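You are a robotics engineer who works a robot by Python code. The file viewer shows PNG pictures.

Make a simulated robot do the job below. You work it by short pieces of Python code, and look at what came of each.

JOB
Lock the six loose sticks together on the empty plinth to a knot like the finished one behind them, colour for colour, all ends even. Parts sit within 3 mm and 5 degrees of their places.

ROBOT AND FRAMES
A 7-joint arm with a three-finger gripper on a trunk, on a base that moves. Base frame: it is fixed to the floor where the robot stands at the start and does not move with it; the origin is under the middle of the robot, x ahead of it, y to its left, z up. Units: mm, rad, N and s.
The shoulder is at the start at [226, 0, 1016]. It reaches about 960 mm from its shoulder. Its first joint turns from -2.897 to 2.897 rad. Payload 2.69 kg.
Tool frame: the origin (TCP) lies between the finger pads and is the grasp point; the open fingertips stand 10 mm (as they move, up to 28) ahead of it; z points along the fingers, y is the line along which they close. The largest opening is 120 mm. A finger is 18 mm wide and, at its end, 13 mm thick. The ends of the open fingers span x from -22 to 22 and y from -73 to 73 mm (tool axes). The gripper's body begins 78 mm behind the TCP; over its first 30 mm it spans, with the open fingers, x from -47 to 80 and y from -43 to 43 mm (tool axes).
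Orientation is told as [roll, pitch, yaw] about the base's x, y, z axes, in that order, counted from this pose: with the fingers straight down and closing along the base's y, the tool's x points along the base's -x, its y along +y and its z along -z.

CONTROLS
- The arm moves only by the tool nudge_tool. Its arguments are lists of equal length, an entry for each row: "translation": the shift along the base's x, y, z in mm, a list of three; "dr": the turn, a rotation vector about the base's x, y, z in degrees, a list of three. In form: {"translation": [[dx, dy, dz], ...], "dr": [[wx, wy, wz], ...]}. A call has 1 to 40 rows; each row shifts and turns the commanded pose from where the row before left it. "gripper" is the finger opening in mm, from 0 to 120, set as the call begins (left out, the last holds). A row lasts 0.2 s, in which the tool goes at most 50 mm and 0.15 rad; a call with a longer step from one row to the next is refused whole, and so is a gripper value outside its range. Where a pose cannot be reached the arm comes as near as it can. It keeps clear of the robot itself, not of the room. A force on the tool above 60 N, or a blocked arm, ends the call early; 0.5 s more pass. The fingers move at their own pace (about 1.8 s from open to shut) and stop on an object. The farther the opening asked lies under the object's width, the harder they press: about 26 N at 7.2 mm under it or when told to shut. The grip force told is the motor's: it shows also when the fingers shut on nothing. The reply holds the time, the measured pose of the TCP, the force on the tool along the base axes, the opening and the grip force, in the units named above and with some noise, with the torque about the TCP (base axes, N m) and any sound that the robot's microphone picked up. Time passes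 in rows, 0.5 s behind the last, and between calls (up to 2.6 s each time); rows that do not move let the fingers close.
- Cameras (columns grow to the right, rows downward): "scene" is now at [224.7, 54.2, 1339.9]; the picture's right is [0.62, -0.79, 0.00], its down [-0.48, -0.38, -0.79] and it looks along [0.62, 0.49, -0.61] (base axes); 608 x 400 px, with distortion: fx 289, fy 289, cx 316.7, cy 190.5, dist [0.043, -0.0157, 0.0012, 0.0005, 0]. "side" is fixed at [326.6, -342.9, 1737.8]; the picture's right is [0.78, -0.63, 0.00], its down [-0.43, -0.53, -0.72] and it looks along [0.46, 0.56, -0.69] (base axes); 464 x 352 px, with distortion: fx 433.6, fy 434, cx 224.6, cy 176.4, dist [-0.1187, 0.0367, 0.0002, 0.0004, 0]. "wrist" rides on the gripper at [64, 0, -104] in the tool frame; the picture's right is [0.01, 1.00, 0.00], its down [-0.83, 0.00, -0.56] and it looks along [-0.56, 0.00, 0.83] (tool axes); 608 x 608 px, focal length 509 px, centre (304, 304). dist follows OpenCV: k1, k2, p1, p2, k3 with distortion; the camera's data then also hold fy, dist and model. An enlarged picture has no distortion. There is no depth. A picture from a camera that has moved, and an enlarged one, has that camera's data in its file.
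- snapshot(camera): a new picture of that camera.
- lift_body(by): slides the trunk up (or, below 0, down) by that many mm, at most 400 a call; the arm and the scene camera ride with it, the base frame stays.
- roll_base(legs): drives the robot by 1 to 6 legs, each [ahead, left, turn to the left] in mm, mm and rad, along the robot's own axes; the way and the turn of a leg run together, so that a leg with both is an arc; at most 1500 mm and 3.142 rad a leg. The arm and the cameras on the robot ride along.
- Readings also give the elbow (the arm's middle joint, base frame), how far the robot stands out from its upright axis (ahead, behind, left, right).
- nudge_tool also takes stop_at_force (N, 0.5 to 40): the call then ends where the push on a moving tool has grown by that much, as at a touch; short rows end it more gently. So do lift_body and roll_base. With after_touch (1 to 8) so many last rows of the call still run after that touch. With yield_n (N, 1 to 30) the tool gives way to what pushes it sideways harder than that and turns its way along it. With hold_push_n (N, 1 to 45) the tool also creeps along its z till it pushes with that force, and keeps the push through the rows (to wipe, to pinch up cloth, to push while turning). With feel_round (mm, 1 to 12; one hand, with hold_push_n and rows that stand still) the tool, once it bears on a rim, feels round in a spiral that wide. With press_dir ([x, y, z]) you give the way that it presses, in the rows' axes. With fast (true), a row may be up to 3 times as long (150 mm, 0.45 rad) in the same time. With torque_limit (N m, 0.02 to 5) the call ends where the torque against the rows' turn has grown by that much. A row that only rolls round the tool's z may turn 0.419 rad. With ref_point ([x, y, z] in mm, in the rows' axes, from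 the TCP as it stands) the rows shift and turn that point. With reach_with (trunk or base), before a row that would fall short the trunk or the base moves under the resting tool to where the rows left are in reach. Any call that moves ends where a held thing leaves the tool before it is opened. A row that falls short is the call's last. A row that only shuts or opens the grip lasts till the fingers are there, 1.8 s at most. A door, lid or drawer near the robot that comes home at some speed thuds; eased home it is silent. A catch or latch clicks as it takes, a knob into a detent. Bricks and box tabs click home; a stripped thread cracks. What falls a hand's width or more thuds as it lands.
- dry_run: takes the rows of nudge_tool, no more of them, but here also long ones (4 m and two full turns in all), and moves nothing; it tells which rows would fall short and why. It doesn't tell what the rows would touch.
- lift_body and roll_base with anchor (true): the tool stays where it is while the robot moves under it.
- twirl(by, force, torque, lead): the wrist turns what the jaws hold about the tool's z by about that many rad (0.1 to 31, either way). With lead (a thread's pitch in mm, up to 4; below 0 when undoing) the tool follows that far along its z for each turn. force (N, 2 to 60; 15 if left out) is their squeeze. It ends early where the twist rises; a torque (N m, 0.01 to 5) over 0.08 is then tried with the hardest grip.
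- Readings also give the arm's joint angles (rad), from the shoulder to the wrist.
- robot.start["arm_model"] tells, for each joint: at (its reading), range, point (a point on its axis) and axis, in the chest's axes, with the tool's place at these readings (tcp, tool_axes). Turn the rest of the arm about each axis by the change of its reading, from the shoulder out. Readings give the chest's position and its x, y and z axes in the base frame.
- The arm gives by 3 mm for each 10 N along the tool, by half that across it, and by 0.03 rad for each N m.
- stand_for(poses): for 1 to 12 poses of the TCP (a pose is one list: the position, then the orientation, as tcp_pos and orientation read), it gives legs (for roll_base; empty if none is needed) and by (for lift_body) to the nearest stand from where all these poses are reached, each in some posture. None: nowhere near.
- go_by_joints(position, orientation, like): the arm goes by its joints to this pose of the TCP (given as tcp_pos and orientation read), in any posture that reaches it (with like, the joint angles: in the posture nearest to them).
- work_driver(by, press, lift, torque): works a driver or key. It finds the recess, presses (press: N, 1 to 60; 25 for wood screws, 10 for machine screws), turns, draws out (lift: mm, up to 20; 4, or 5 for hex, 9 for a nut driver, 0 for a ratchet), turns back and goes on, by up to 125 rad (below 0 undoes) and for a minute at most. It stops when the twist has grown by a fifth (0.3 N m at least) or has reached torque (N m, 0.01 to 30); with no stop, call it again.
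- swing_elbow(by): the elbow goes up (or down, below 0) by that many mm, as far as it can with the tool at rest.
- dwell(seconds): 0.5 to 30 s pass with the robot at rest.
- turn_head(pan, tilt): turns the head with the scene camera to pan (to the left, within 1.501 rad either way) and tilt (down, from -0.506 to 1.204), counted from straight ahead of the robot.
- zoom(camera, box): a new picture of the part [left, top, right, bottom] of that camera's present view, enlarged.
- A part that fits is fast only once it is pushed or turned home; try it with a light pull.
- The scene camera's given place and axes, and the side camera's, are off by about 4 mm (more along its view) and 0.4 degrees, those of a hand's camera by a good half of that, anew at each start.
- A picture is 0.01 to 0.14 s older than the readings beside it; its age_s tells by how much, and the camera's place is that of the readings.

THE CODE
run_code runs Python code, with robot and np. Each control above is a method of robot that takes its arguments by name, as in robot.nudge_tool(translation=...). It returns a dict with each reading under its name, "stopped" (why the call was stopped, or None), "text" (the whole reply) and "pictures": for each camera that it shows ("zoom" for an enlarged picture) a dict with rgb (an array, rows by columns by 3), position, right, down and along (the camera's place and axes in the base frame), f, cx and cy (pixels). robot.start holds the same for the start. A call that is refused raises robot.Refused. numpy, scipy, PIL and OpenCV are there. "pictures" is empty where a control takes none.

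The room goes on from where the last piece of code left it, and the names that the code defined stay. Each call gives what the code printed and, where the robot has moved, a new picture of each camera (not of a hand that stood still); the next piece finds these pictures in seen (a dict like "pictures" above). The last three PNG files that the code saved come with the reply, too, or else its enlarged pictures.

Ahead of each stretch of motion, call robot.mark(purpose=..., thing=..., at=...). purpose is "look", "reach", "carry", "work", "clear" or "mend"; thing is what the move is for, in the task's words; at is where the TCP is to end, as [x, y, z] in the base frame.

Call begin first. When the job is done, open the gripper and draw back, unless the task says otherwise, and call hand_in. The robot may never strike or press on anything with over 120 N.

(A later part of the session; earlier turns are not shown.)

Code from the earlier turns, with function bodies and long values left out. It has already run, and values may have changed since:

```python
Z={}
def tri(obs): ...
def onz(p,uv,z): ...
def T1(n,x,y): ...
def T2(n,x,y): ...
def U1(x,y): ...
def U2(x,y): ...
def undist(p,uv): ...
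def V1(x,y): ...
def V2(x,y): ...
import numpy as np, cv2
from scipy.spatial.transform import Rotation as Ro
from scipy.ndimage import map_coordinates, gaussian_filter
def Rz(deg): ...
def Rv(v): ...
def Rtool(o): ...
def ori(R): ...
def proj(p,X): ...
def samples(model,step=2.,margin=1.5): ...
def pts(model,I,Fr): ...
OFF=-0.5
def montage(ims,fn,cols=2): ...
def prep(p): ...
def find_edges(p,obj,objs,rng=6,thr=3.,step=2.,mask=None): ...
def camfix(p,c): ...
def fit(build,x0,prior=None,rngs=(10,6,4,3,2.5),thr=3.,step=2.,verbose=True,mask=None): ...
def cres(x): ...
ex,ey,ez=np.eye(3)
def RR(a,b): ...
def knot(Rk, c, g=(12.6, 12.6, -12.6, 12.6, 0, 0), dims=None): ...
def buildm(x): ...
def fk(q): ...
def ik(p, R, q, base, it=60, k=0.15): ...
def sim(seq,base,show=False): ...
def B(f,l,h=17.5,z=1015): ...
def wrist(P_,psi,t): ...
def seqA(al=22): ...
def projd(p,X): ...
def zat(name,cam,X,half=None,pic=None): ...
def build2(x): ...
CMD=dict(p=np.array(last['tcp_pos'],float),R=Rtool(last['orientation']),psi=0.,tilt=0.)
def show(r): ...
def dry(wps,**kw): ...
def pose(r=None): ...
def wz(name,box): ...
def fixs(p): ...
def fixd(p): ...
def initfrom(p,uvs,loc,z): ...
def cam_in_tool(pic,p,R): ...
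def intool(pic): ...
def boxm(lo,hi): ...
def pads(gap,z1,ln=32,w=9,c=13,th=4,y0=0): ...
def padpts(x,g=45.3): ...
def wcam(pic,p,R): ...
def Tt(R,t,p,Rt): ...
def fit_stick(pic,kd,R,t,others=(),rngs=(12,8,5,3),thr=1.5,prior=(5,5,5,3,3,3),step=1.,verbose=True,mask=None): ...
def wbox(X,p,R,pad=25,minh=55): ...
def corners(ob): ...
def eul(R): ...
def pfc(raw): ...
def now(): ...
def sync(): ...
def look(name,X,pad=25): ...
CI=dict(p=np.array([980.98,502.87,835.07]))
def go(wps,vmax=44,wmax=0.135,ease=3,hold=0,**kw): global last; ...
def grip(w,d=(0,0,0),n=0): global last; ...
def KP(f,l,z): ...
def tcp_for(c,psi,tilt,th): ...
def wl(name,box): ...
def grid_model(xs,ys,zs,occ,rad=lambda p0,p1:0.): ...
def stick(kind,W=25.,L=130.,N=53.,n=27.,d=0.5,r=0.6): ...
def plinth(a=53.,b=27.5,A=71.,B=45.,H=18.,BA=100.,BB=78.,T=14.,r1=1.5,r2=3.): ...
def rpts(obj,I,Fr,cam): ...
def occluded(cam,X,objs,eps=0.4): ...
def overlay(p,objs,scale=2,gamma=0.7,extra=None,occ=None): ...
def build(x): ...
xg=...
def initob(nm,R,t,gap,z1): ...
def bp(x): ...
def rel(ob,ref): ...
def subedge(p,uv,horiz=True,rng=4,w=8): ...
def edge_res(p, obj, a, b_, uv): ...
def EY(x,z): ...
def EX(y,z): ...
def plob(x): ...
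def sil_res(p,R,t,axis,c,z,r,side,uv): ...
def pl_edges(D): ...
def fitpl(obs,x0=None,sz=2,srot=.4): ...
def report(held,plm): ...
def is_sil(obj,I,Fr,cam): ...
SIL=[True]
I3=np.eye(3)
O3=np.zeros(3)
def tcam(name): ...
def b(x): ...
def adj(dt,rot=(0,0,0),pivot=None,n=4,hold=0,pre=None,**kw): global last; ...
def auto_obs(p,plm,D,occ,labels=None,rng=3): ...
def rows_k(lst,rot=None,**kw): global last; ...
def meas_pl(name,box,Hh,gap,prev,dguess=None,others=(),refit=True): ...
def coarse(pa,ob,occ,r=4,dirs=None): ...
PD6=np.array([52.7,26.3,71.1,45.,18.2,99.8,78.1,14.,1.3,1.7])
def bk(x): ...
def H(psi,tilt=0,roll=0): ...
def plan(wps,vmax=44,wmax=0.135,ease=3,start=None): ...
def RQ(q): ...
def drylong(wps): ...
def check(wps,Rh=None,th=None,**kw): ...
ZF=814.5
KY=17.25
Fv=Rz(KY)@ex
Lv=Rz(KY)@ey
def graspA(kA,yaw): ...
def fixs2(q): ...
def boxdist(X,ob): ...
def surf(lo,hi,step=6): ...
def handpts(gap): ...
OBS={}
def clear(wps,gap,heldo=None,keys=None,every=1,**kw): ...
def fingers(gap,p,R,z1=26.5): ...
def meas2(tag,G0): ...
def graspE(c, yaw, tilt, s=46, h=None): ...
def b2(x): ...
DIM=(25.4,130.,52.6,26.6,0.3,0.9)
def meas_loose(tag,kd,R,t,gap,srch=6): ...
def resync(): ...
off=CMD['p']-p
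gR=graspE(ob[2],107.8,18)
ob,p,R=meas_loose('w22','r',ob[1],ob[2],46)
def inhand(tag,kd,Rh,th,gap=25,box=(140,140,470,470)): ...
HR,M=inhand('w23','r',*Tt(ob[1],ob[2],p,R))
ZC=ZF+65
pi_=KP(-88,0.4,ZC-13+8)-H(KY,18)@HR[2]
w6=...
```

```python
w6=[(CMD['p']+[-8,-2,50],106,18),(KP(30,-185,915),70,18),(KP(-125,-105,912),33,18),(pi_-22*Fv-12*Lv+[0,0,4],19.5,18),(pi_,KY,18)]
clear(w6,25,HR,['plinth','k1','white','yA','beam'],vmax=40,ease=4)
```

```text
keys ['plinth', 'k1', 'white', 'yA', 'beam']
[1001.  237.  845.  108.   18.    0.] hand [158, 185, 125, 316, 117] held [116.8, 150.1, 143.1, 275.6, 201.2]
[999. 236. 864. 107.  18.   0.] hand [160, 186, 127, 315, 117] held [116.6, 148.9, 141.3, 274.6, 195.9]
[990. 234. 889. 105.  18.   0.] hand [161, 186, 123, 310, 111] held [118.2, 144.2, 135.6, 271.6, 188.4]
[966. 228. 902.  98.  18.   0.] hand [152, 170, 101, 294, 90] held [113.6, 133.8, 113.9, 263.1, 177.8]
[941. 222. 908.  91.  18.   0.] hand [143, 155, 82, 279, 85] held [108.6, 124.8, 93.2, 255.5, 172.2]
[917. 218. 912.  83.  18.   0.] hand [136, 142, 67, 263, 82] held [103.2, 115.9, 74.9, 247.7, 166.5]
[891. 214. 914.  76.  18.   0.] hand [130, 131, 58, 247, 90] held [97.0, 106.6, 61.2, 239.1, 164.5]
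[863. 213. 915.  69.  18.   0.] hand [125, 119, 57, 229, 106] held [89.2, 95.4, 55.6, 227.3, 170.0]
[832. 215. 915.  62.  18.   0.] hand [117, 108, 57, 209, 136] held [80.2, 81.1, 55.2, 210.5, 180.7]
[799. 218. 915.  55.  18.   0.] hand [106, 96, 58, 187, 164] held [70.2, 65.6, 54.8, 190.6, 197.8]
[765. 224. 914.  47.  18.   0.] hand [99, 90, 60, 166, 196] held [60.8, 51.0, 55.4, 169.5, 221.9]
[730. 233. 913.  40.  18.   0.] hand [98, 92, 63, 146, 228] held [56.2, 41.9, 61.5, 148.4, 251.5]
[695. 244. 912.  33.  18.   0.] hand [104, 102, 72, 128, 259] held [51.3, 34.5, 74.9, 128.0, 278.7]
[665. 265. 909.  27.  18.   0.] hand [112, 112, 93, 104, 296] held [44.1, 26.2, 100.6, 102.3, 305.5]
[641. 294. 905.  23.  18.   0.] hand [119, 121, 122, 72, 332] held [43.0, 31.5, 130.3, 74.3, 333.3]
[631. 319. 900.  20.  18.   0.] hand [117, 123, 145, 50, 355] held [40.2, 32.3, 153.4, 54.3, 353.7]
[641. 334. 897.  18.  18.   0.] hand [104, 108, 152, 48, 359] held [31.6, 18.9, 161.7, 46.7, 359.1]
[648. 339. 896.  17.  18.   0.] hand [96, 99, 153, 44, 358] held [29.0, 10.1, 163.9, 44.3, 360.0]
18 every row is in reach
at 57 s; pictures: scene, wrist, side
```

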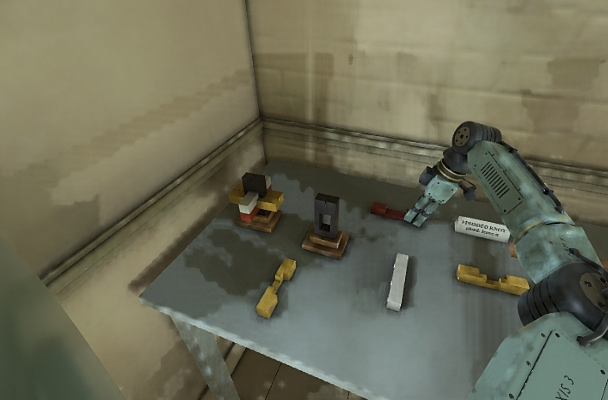

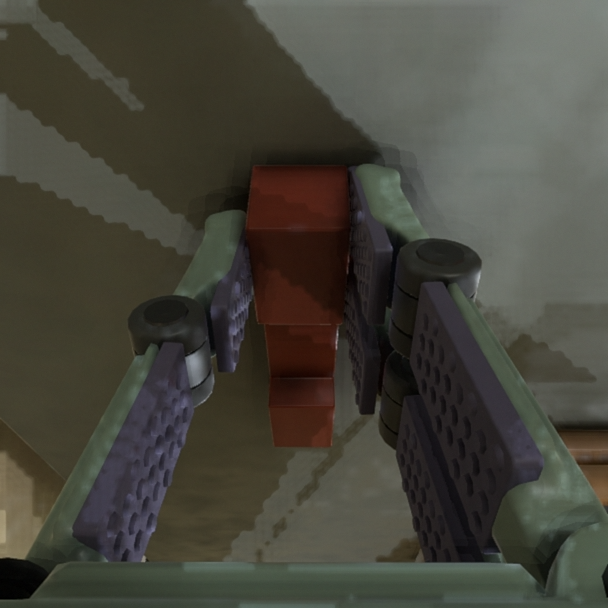

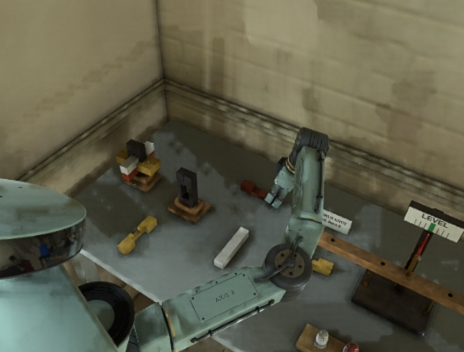

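```python
CMD['p']=CMD['p']+[-0.8,-1.0,0];CMD['R']=Rv([0.1,-0.3,-0.3])@CMD['R']
robot.mark(purpose='carry',thing='red stick',at=(pi_+88*Fv-[0,0,8]).round(1).tolist())
r=go(w6,vmax=38,ease=4,hold=1)
```

```text
t 61.6 stopped None tcp [647.1 339.7 895.1] off cmd [-1.16  0.62 -0.85] [0.05 0.03 0.41] F [0.1, 0.2, -0.6] M [-0.03, 0.03, -0.04] gap 25.6 25.7 q [0.271, 1.864, -1.37, 2.302, 1.611, -1.576, 1.754] elbow [718.1, -16.7, 1124.3] chest [275.6, 40.1, 1015.5]
["joints allow a turn about the tool's z of: [1.222, -4.712]"]
  off internal [-1.96 -0.38 -0.85] rows 18
at 62 s; pictures: scene, wrist, side
```

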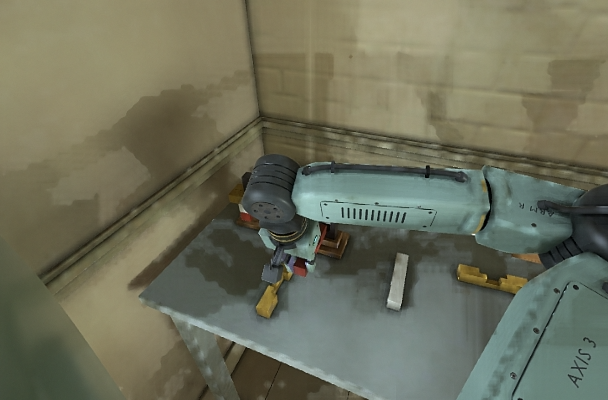

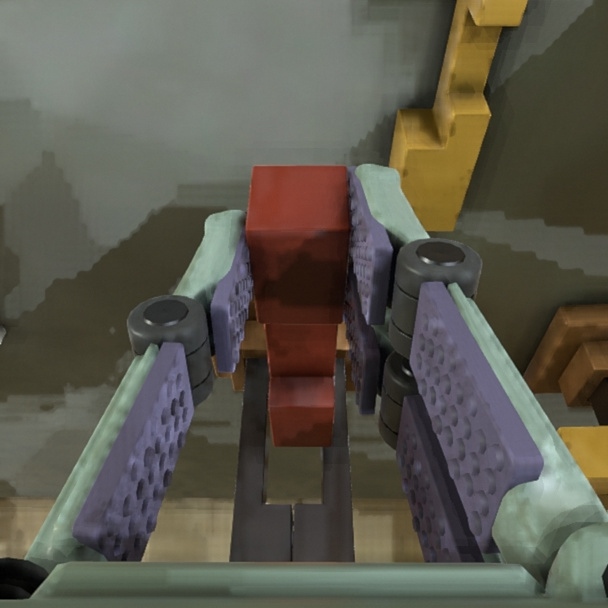

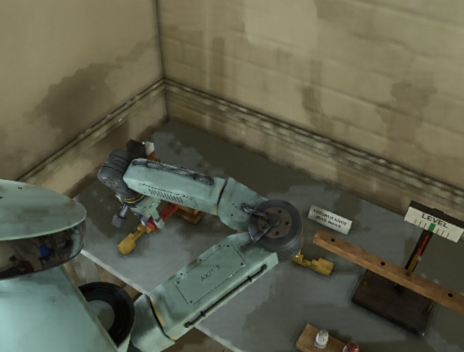

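```python
def frame_objs(Rp,tp,g=12.97,st=0.6,extra=()):
    kq=stick('k',*DIM)
    o=[(kq,Rp@RR(-ez,-ey),tp+Rp@np.array([-st/2,g,0])),(kq,Rp@RR(ez,ey),tp+Rp@np.array([st/2,-g,0])),(plinth(*PD6),Rp,tp+Rp@np.array([0,-.4,-65]))]
    return o+[(stick(k,*DIM),Rp@R,tp+Rp@t) for k,R,t in extra]
def meas_knot(tag,boxes,Hh_,kd,gap,K0,extra=(),use=(0,1,2),inbox=None,srch=4,sil=True,cdirs=None,hprior=(1,.5,1,.5,.5,.5)):
    pics=[wl(tag+str(i),b_) for i,b_ in enumerate(boxes)];p,R=pfc(Z[tag+'0']);fg=fingers(gap,p,R);fgt=fingers(gap,O3,I3);held=[]
    if Hh_ is not None:
        SIL[0]=False;occ=[(m,R.T@Rr_,R.T@(t-p)) for m,Rr_,t in frame_objs(*K0,extra=extra)]
        h,M=fit_stick([tcam(tag+str(i)) for i in range(len(boxes))],kd,Hh_[1],Hh_[2],fgt+occ,rngs=(6,4,3),thr=3,prior=hprior,verbose=False)
        print('in hand change',h[2]-Hh_[2],np.degrees(Ro.from_matrix(h[1]@Hh_[1].T).as_rotvec()));held=[(h[0],R@h[1],p+R@h[2])]
    SIL[0]=sil
    def bb(x): return pics,frame_objs(Rv(x[3:6])@Rz(KY),K0[1]+x[:3],12.97+x[6],extra=extra)+held+fg,[(i,j) for i in range(len(pics)) for j in use]
    o=bb(np.zeros(7))[1];d1,d2=cdirs or (pics[0]['down'],pics[0]['right']);g=prep(pics[0]);G=np.sqrt(sum(np.hypot(*np.gradient(c))**2 for c in g));Xs=[]
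    for j in use:
        I,Fr=samples(o[j][0],2);X,_=pts(o[j][0],I,Fr);v=~occluded(pics[0]['position'],X@o[j][1].T+o[j][2],o)&is_sil(o[j],I,Fr,pics[0]['position']);Xs.append(rpts(o[j],I[v],Fr[v],pics[0]['position']))
    Xs=np.concatenate(Xs);best=(-1,)
    for a_ in np.arange(-srch,srch+.01,.25):
        for b_ in np.arange(-srch,srch+.01,.25):
            u=proj(pics[0],Xs+a_*d1+b_*d2)+OFF;sc_=np.minimum(map_coordinates(G,[u[:,1],u[:,0]],order=1),10).sum()
            if sc_>best[0]: best=(sc_,a_*d1+b_*d2)
    x,s_,M=fit(bb,np.r_[best[1],np.zeros(4)],prior=lambda x:x/np.array([2,2,1.5,.15,.15,.15,.2]),rngs=(7,5,4,3),thr=3,step=1)
    K=(Rv(x[3:6])@Rz(KY),K0[1]+x[:3]);print('coarse',best[1],'knot',K[1],eul(K[0]),'dgap',x[6].round(2),'sd',s_)
    out=None
    if held:
        Rr=K[0].T@held[0][1];t=K[0].T@(held[0][2]-K[1]);out=(Rr,t);print('held centre',t,'front',t+65*Rr[:,0],'rpy',eul(Rr))
    o=bb(x)[1];n=3+len(extra)+len(held)
    montage([overlay(q,o[:n],2 if len(pics)==1 else 1,0.55,occ=fg) for q in pics],'t1.png',3)
    return K,out,(held[0] if held else None)
K0=(Rz(KY),KP(0,0.4,ZC))
K,rl,held=meas_knot('w24',[(180,320,420,560),(150,140,460,450),(225,400,365,540)],HR,'r',25,K0,srch=6)
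```

```text
in hand change [-0.38 -0.01  0.62] [ 0.07 -0.11 -0.02]
n [117, 149, 43, 41, 51, 43, 91, 106, 0] rms 0.48
coarse [ 2.3  -1.63  2.16] knot [787.81 380.18 880.9 ] [ 0.29 -0.06 17.46] dgap 0.0 sd [0.15 0.05 0.06 0.03 0.06 0.05 0.02]
held centre [-91.09   3.39  -6.2 ] front [-26.09   3.89  -6.17] rpy [ 0.24 -0.03  0.44]
at 62 s; pictures: t1.png
```

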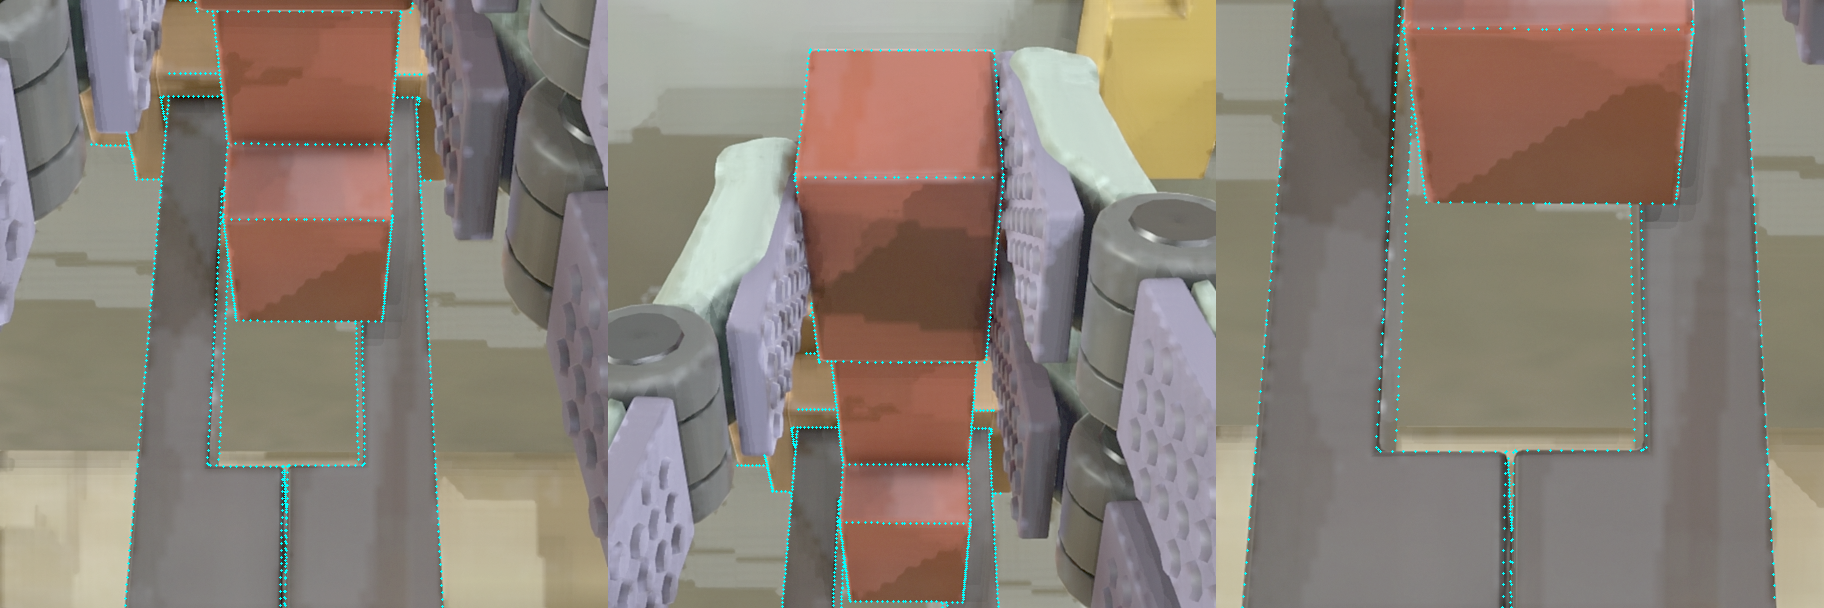

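```python
front=held[2]+65*held[1][:,0]
r=adj((10,-3.9,1),(-0.24,0,-0.44),front,n=4,hold=1)
K,rl,held=meas_knot('w25',[(180,320,420,560),(150,140,460,450),(225,400,365,540)],HR,'r',25,K)
```

```text
t 62.7 stopped None tcp [659.5 339.  897.1] off cmd [ 0.84 -0.28  0.15] [0.26 0.15 0.22] F [0.1, -0.6, -0.3] M [-0.02, 0.04, 0.0] gap 25.6 26.1 q [0.281, 1.857, -1.375, 2.279, 1.604, -1.578, 1.728] elbow [716.4, -22.3, 1123.1] chest [275.6, 40.1, 1015.5]
["joints allow a turn about the tool's z of: [1.222, -4.712]"]
in hand change [ 0.44  0.04 -0.32] [ 0.13  0.06 -0.05]
n [76, 138, 22, 14, 46, 22, 64, 92, 0] rms 0.46
coarse [-0.96  0.49 -0.98] knot [787.57 381.01 879.63] [ 0.27 -0.   17.39] dgap 0.01 sd [0.14 0.05 0.07 0.03 0.07 0.06 0.02]
held centre [-82.09  -0.1   -4.44] front [-17.09  -0.08  -4.62] rpy [0.16 0.16 0.02]
at 63 s; pictures: scene, wrist, side, t1.png
```

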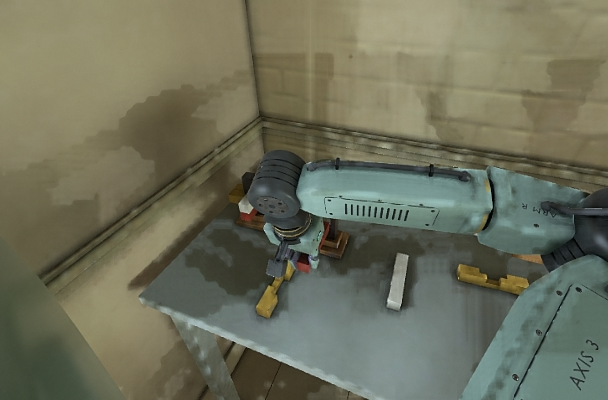

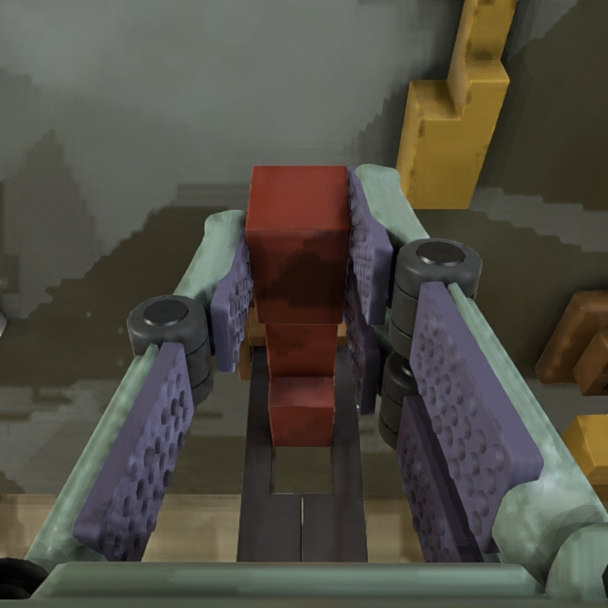

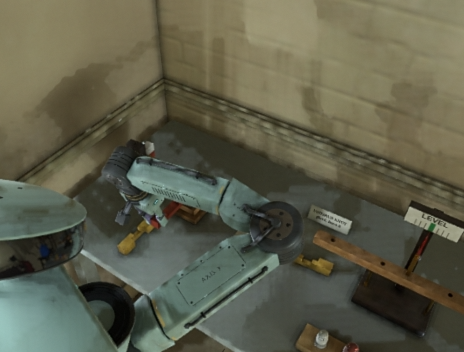

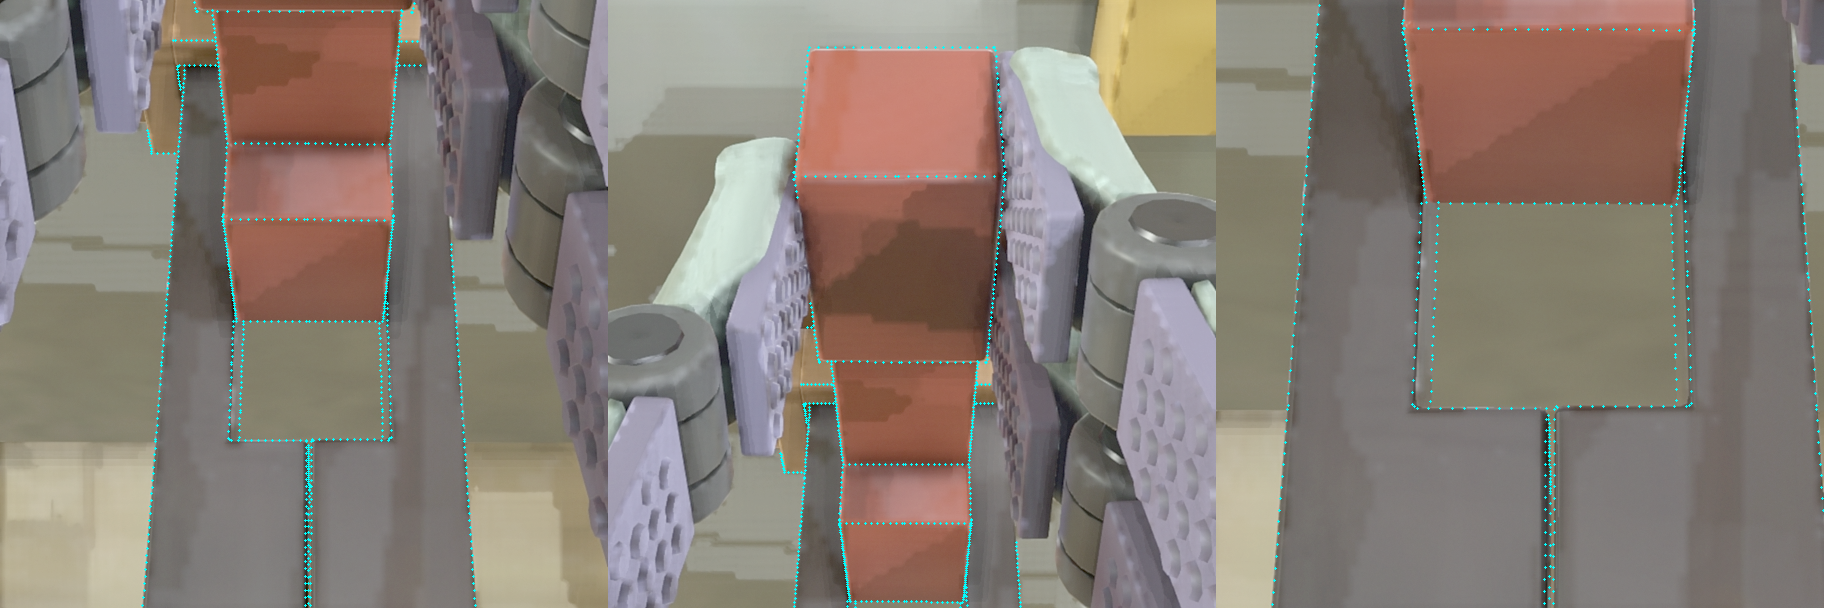

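```python
st=[1.5,2.5,3,4]+[5]*13+[3,1.5]
print(sum(st))
r=rows_k([(s,0.002*s,-0.04*s) for s in st],stop_at_force=3)
K,rl,held=meas_knot('w26',[(170,260,440,530),(150,140,460,450)],HR,'r',25,K)
```

```text
80.5
t 66.9 stopped None tcp [735.4 364.2 892.9] off cmd [-0.09  0.9  -0.83] [0.3  0.04 0.34] F [-0.2, 0.5, -0.5] M [-0.05, 0.01, 0.0] gap 25.6 25.9 q [0.262, 1.824, -1.438, 2.063, 1.541, -1.55, 1.524] elbow [718.4, -11.6, 1108.9] chest [275.6, 40.1, 1015.0]
["joints allow a turn about the tool's z of: [1.396, -4.538]"]
in hand change [-0.08 -0.03  0.04] [ 0.07 -0.35  0.02]
n [62, 108, 0, 41, 63, 63] rms 0.54
coarse [-1.33 -0.41 -1.77] knot [787.59 381.1  878.  ] [ 0.41  0.   17.2 ] dgap 0.11 sd [0.15 0.04 0.11 0.03 0.11 0.07 0.02]
held centre [-1.02 -0.63 -4.47] front [63.98 -0.47 -4.25] rpy [ 0.19 -0.2   0.14]
at 67 s; pictures: scene, wrist, side, t1.png
```

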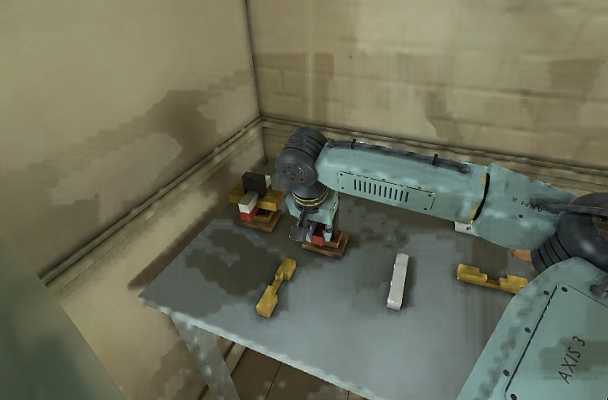

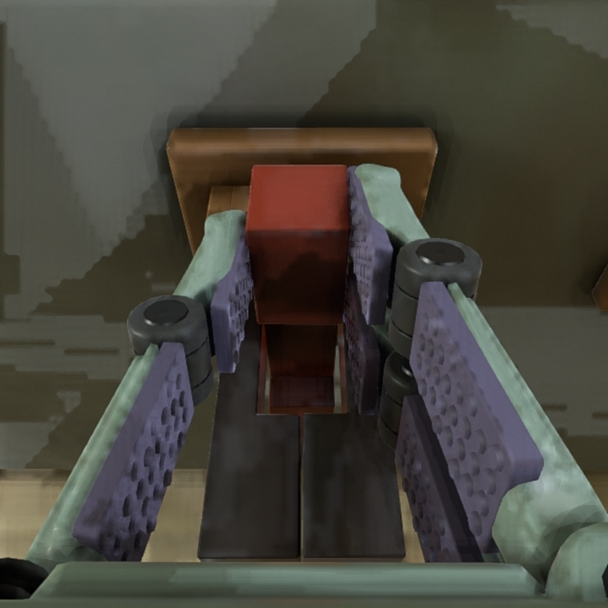

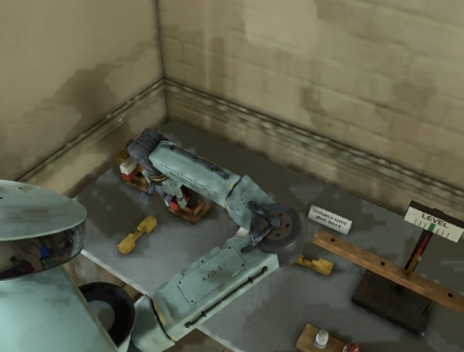

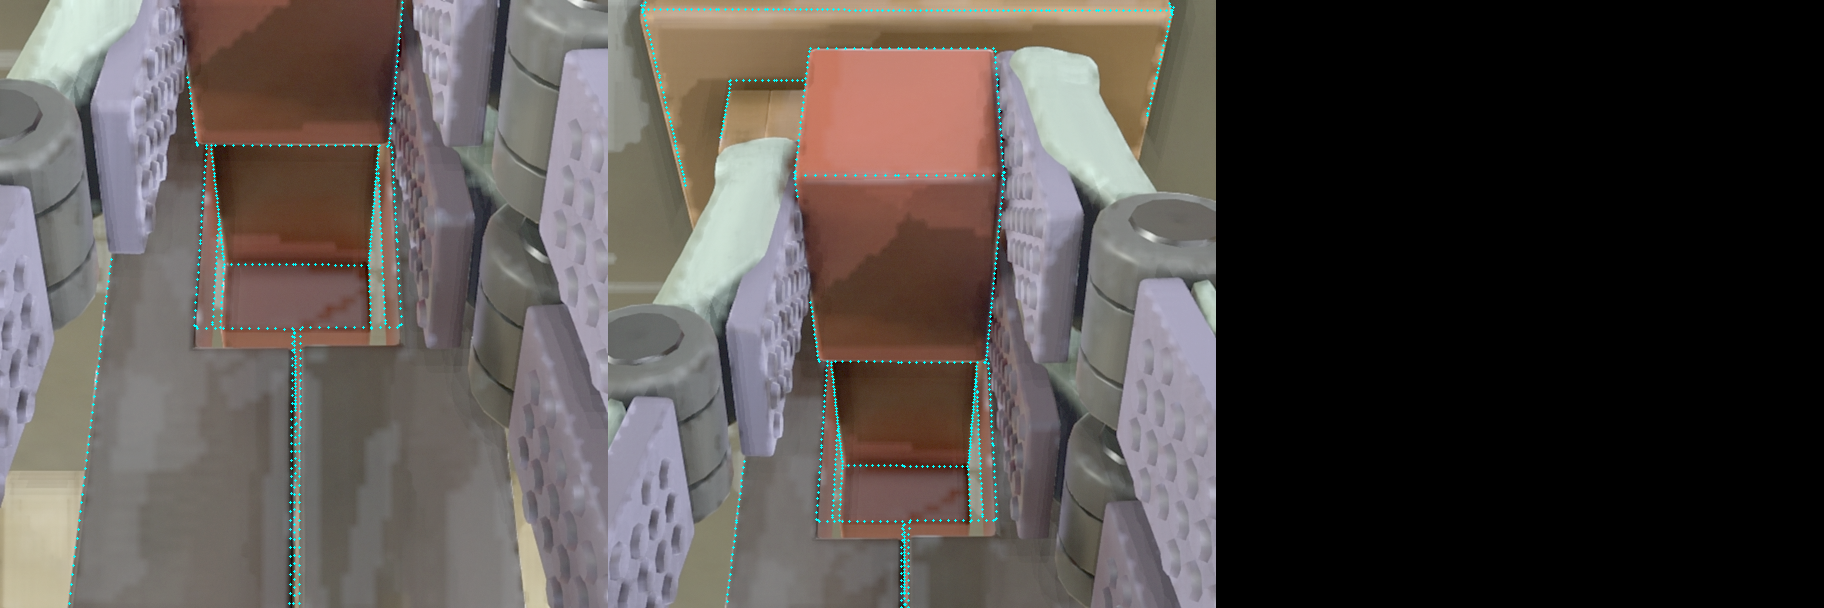

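```python
def coarse3(pics,o,use,d1,d2,srch):
    S_=[]
    for q in pics:
        G=np.sqrt(sum(np.hypot(*np.gradient(c))**2 for c in prep(q)))
        for j in use:
            I,Fr=samples(o[j][0],1.5);X,T=pts(o[j][0],I,Fr);v=~occluded(q['position'],X@o[j][1].T+o[j][2],o)&is_sil(o[j],I,Fr,q['position']);I,Fr=I[v],Fr[v]
            if len(I): S_.append((q,G,rpts(o[j],I,Fr,q['position']),1/np.sqrt(np.bincount(I)[I])))
    best=(-1,)
    for a_ in np.arange(-srch,srch+.01,.25):
        for b_ in np.arange(-srch,srch+.01,.25):
            sc_=0
            for q,G,X,w in S_:
                u=proj(q,X+a_*d1+b_*d2)+OFF;sc_+=(w*np.minimum(map_coordinates(G,[u[:,1],u[:,0]],order=1),10)).sum()
            if sc_>best[0]: best=(sc_,a_*d1+b_*d2)
    return best[1]
def meas_knot(tag,boxes,Hh_,kd,gap,K0,extra=(),use=(0,1,2),srch=3,sil=True,hprior=(1,.5,1,.5,.5,.5),reuse=False,rprior=.15,fit_h=True):
    pics=[wcam(Z[tag+str(i)],*pfc(Z[tag+str(i)])) if reuse else wl(tag+str(i),b_) for i,b_ in enumerate(boxes)];p,R=pfc(Z[tag+'0']);fg=fingers(gap,p,R);fgt=fingers(gap,O3,I3);held=[]
    K0=(Rz(KY),K0[1])
    if Hh_ is not None:
        h=Hh_
        if fit_h:
            SIL[0]=False;occ=[(m,R.T@Rr_,R.T@(t-p)) for m,Rr_,t in frame_objs(*K0,extra=extra)]
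            h,M=fit_stick([tcam(tag+str(i)) for i in range(len(boxes))],kd,Hh_[1],Hh_[2],fgt+occ,rngs=(6,4,3),thr=3,prior=hprior,verbose=False)
            print('in hand change',h[2]-Hh_[2],np.degrees(Ro.from_matrix(h[1]@Hh_[1].T).as_rotvec()))
        held=[(h[0],R@h[1],p+R@h[2])]
    SIL[0]=sil
    def bb(x): return pics,frame_objs(Rv(x[3:6])@Rz(KY),K0[1]+x[:3],12.97+x[6],extra=extra)+held+fg,[(i,j) for i in range(len(pics)) for j in use]
    d=coarse3(pics,bb(np.zeros(7))[1],use,pics[0]['down'],pics[0]['right'],srch)
    x,s_,M=fit(bb,np.r_[d,np.zeros(4)],prior=lambda x:x/np.array([2,2,1.5,rprior,rprior,rprior,.2]),rngs=(9,6,4,3),thr=3,step=1)
    K=(Rv(x[3:6])@Rz(KY),K0[1]+x[:3]);print('coarse',d,'knot',K[1],eul(K[0]),'dgap',x[6].round(2),'sd',s_)
    out=None
    if held:
        Rr=K[0].T@held[0][1];t=K[0].T@(held[0][2]-K[1]);out=(Rr,t);print('held centre',t,'front',t+65*Rr[:,0],'rpy',eul(Rr))
    o=bb(x)[1];n=3+len(extra)+len(held)
    montage([overlay(q,o[:n],2 if len(pics)==1 else 1,0.55,occ=fg) for q in pics],'t1.png',3)
    return K,out,(held[0] if held else None)
K,rl,held=meas_knot('w27',[(180,330,430,580),(150,110,460,420)],HR,'r',25,(Rz(KY),np.array([787.5,381,880.])))
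```

```text
in hand change [-0.98  0.01  1.05] [-0.18 -0.6  -0.1 ]
n [76, 130, 0, 36, 39, 172] rms 0.58
coarse [0.3  0.09 0.39] knot [787.47 380.86 880.67] [ 0.47  0.27 17.55] dgap -0.08 sd [0.09 0.03 0.07 0.02 0.06 0.05 0.02]
held centre [ 0.37 -0.42 -7.83] front [65.37 -0.43 -7.02] rpy [ 0.33 -0.71 -0.01]
at 67 s; pictures: t1.png
```

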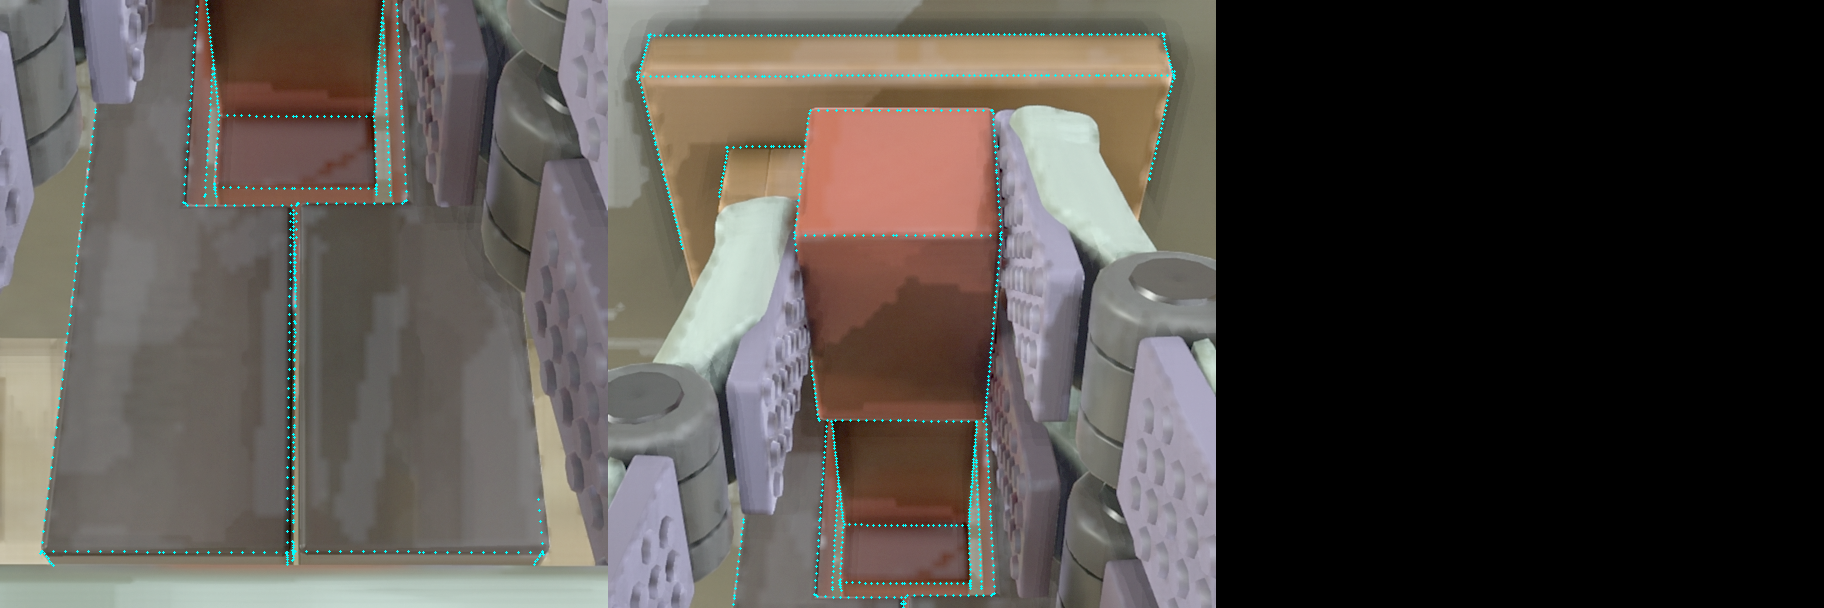

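```python
r=rows_k([(0.5,0.25,-1.5),(0.2,0.1,-2),(0,0,-1.5),(0,0,-1),(0,0,-.7),(0,0,-.6),(0,0,-.6),(0,0,-.6)],stop_at_force=2.5)
pics=[wl('w28'+str(i),b_) for i,b_ in enumerate([(180,330,430,580),(150,110,460,420),(240,290,370,420)])];p,R=pfc(Z['w280']);fg=fingers(25,p,R)
def br(x):
    Rk=Rv(x[3:6])@Rz(KY);t=np.array([787.5,381,880.3])+x[:3]
    return pics,frame_objs(Rk,t,12.97+x[6],extra=[('r',Rv(x[10:13]),np.array([x[7],x[8],-13.6+x[9]]))])+fg,[(i,j) for i in range(len(pics)) for j in range(4)]
SIL[0]=True
d=coarse3(pics[:2],br(np.zeros(13))[1],(0,1,2),pics[0]['down'],pics[0]['right'],3)
pri=np.array([2,2,1.5,.15,.15,.15,.2,2,.5,.03,.3,.1,.3])
x,s_,M=fit(br,np.r_[d,np.zeros(10)],prior=lambda x:x/pri,rngs=(10,7,5,4,3),thr=3,step=1);print(x,s_)
o=br(x)[1];montage([overlay(q,o[:4],1,0.55,occ=fg) for q in pics],'t1.png',3)
```

```text
t 68.9 stopped stopped in row 8: the force on the tool changed by as much as was asked; the commanded pose now lies on the row's line, as far along as the tool got tcp [735.9 365.3 888.2] off cmd [-0.16  1.45  2.97] [0.3  0.04 0.34] F [-0.7, 0.3, 0.1] M [-0.05, -0.05, 0.02] gap 25.6 25.7 q [0.258, 1.815, -1.449, 2.065, 1.527, -1.545, 1.527] elbow [720.1, -15.8, 1106.9] chest [275.5, 40.1, 1015.0]
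["joints allow a turn about the tool's z of: [1.396, -4.538]", "stopped in row 8: the force on the tool changed by as much as was asked; the commanded pose now lies on the row's line, as far along as the tool got"]
n [76, 127, 0, 107, 25, 33, 170, 222, 26, 26, 0, 145] rms 0.5
[-0.97 -0.33 -0.62  0.2   0.19  0.22 -0.01  1.44  0.18  0.01  0.38  0.06  0.03] [0.07 0.02 0.05 0.02 0.05 0.04 0.01 0.09 0.01 0.03 0.06 0.08 0.04]
at 69 s; pictures: scene, wrist, side, t1.png
```

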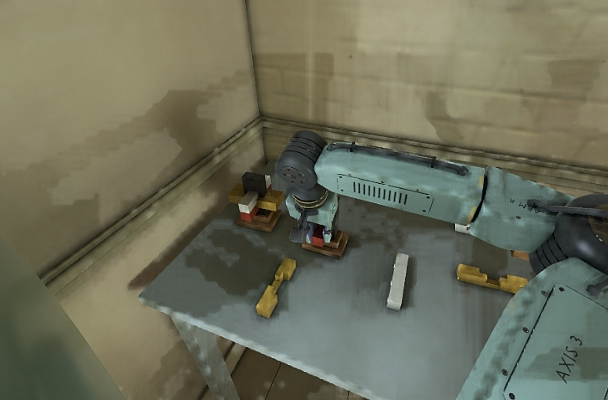

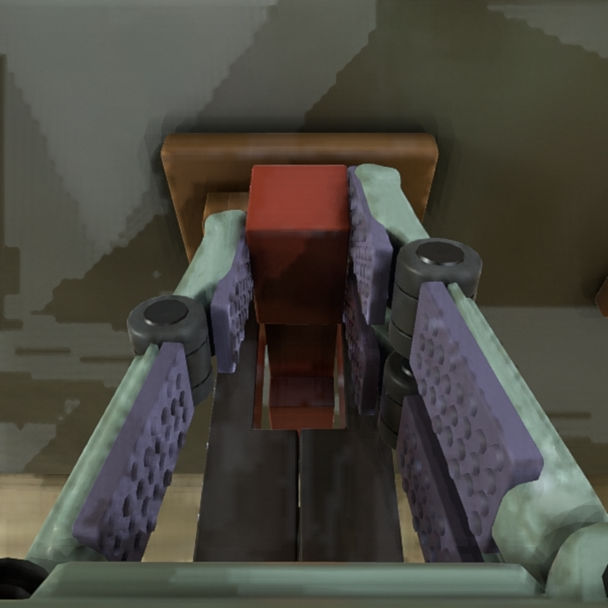

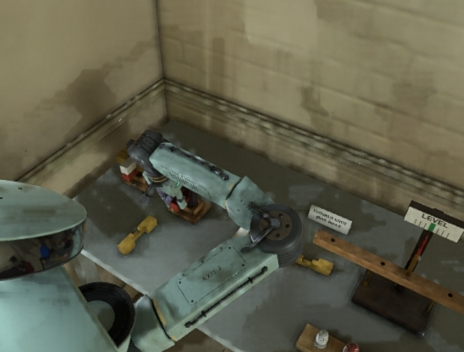

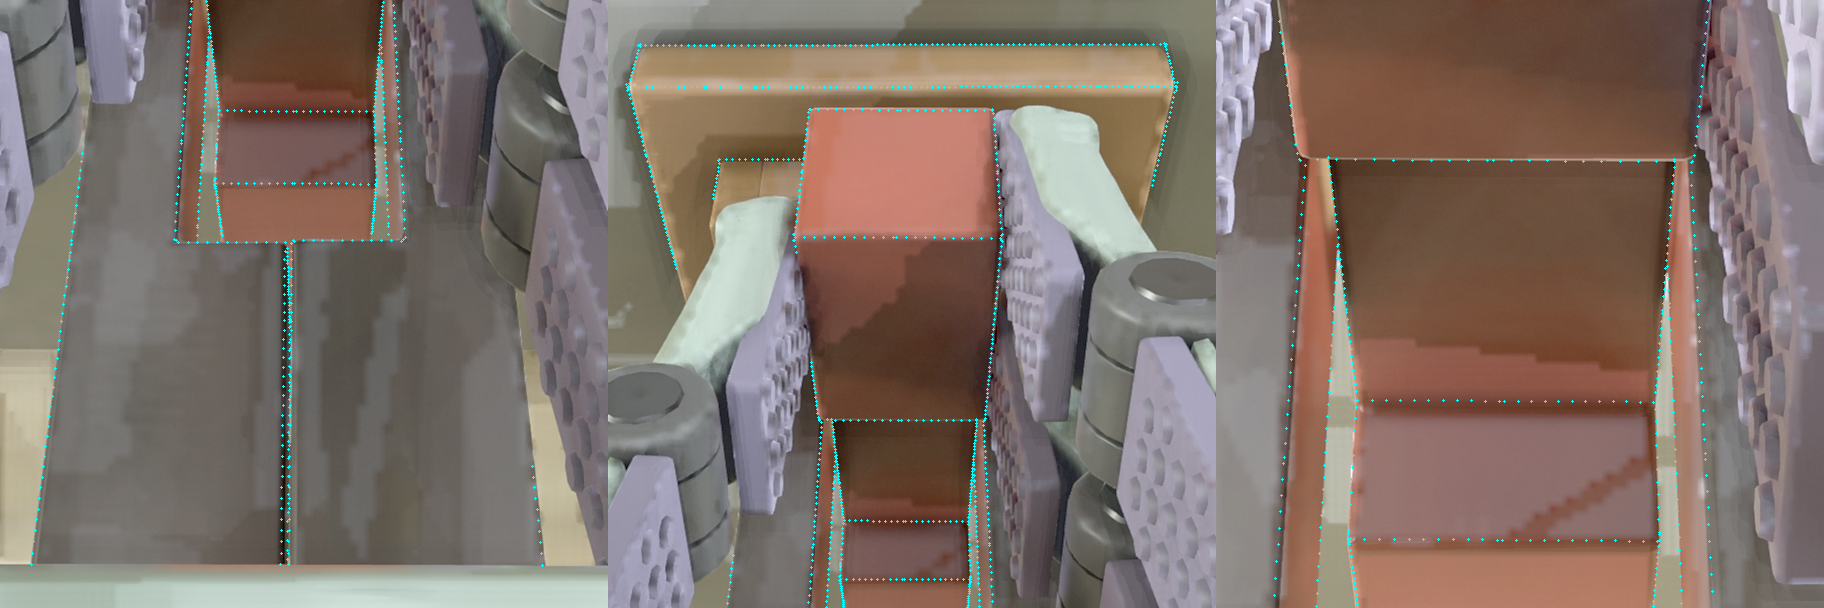

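```python
zat('s6','scene',KP(-10,0,860),54,seen['scene']);zat('d6','side',KP(10,0,860),40,seen['side'])
def fixd2(q): return camfix(q,xg[6:12])
SIL[0]=False
pri=np.array([2,2,1.5,.2,.2,.2,.2,2,.5,.05,.3,.5,.3])
x,s_,M=fit(br,x,prior=lambda x:x/pri,rngs=(10,7,5,4,3),thr=3,step=1);print(x,s_);xr=x
o=br(x)[1]
# far cameras: calibrate on the uprights as seen before the red stick went in
def farcal(name,fx,K):
    pic=fx(Z[name]);o=frame_objs(*K);d=coarse3([pic],o,(0,1,2),pic['down'],pic['right'],6)
    def b(x): q=dict(pic);prep(pic);q['_g']=pic['_g'];q['position']=pic['position']-x[0]*pic['right']-x[1]*pic['down']-x[2]*pic['along'];return [q],o,[(0,0),(0,1),(0,2)]
    x,s_,M=fit(b,[d@pic['right'],d@pic['down'],0],prior=lambda x:x[2:]/3,rngs=(4,3,2.5),thr=3,step=1.5);print(name,x);return b(x)[0][0],x
Kc=(Rz(17.4),np.array([786.5,380.6,880.]))
q1,c1=farcal('s5',fixs2,Kc);q2,c2=farcal('d5',fixd2,Kc)
def shifted(pic,x): q=dict(pic);q['position']=pic['position']-x[0]*pic['right']-x[1]*pic['down']-x[2]*pic['along'];return q
oc=frame_objs(*Kc,extra=[('r',I3,np.array([0,0,-13.6]))])
montage([overlay(shifted(fixs2(Z['s6']),c1),oc,2,.6),overlay(shifted(fixd2(Z['d6']),c2),oc,2,.6)],'t1.png',2)
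montage([overlay(q,o[:4],1,0.55,occ=fg) for q in pics],'t2.png',3)
```

```text
n [78, 138, 0, 116, 47, 64, 245, 241, 33, 56, 0, 154] rms 0.62
[-0.79 -0.36 -0.55  0.21 -0.07 -0.36 -0.23  1.    0.3   0.01  0.4   0.44  0.58] [0.08 0.03 0.06 0.03 0.07 0.04 0.01 0.08 0.01 0.05 0.06 0.09 0.04]
n [224, 240, 407] rms 0.46
s5 [-4.81  1.48  4.29]
n [210, 227, 434] rms 0.52
d5 [-4.63  0.5   7.84]
at 69 s; pictures: t2.png
```

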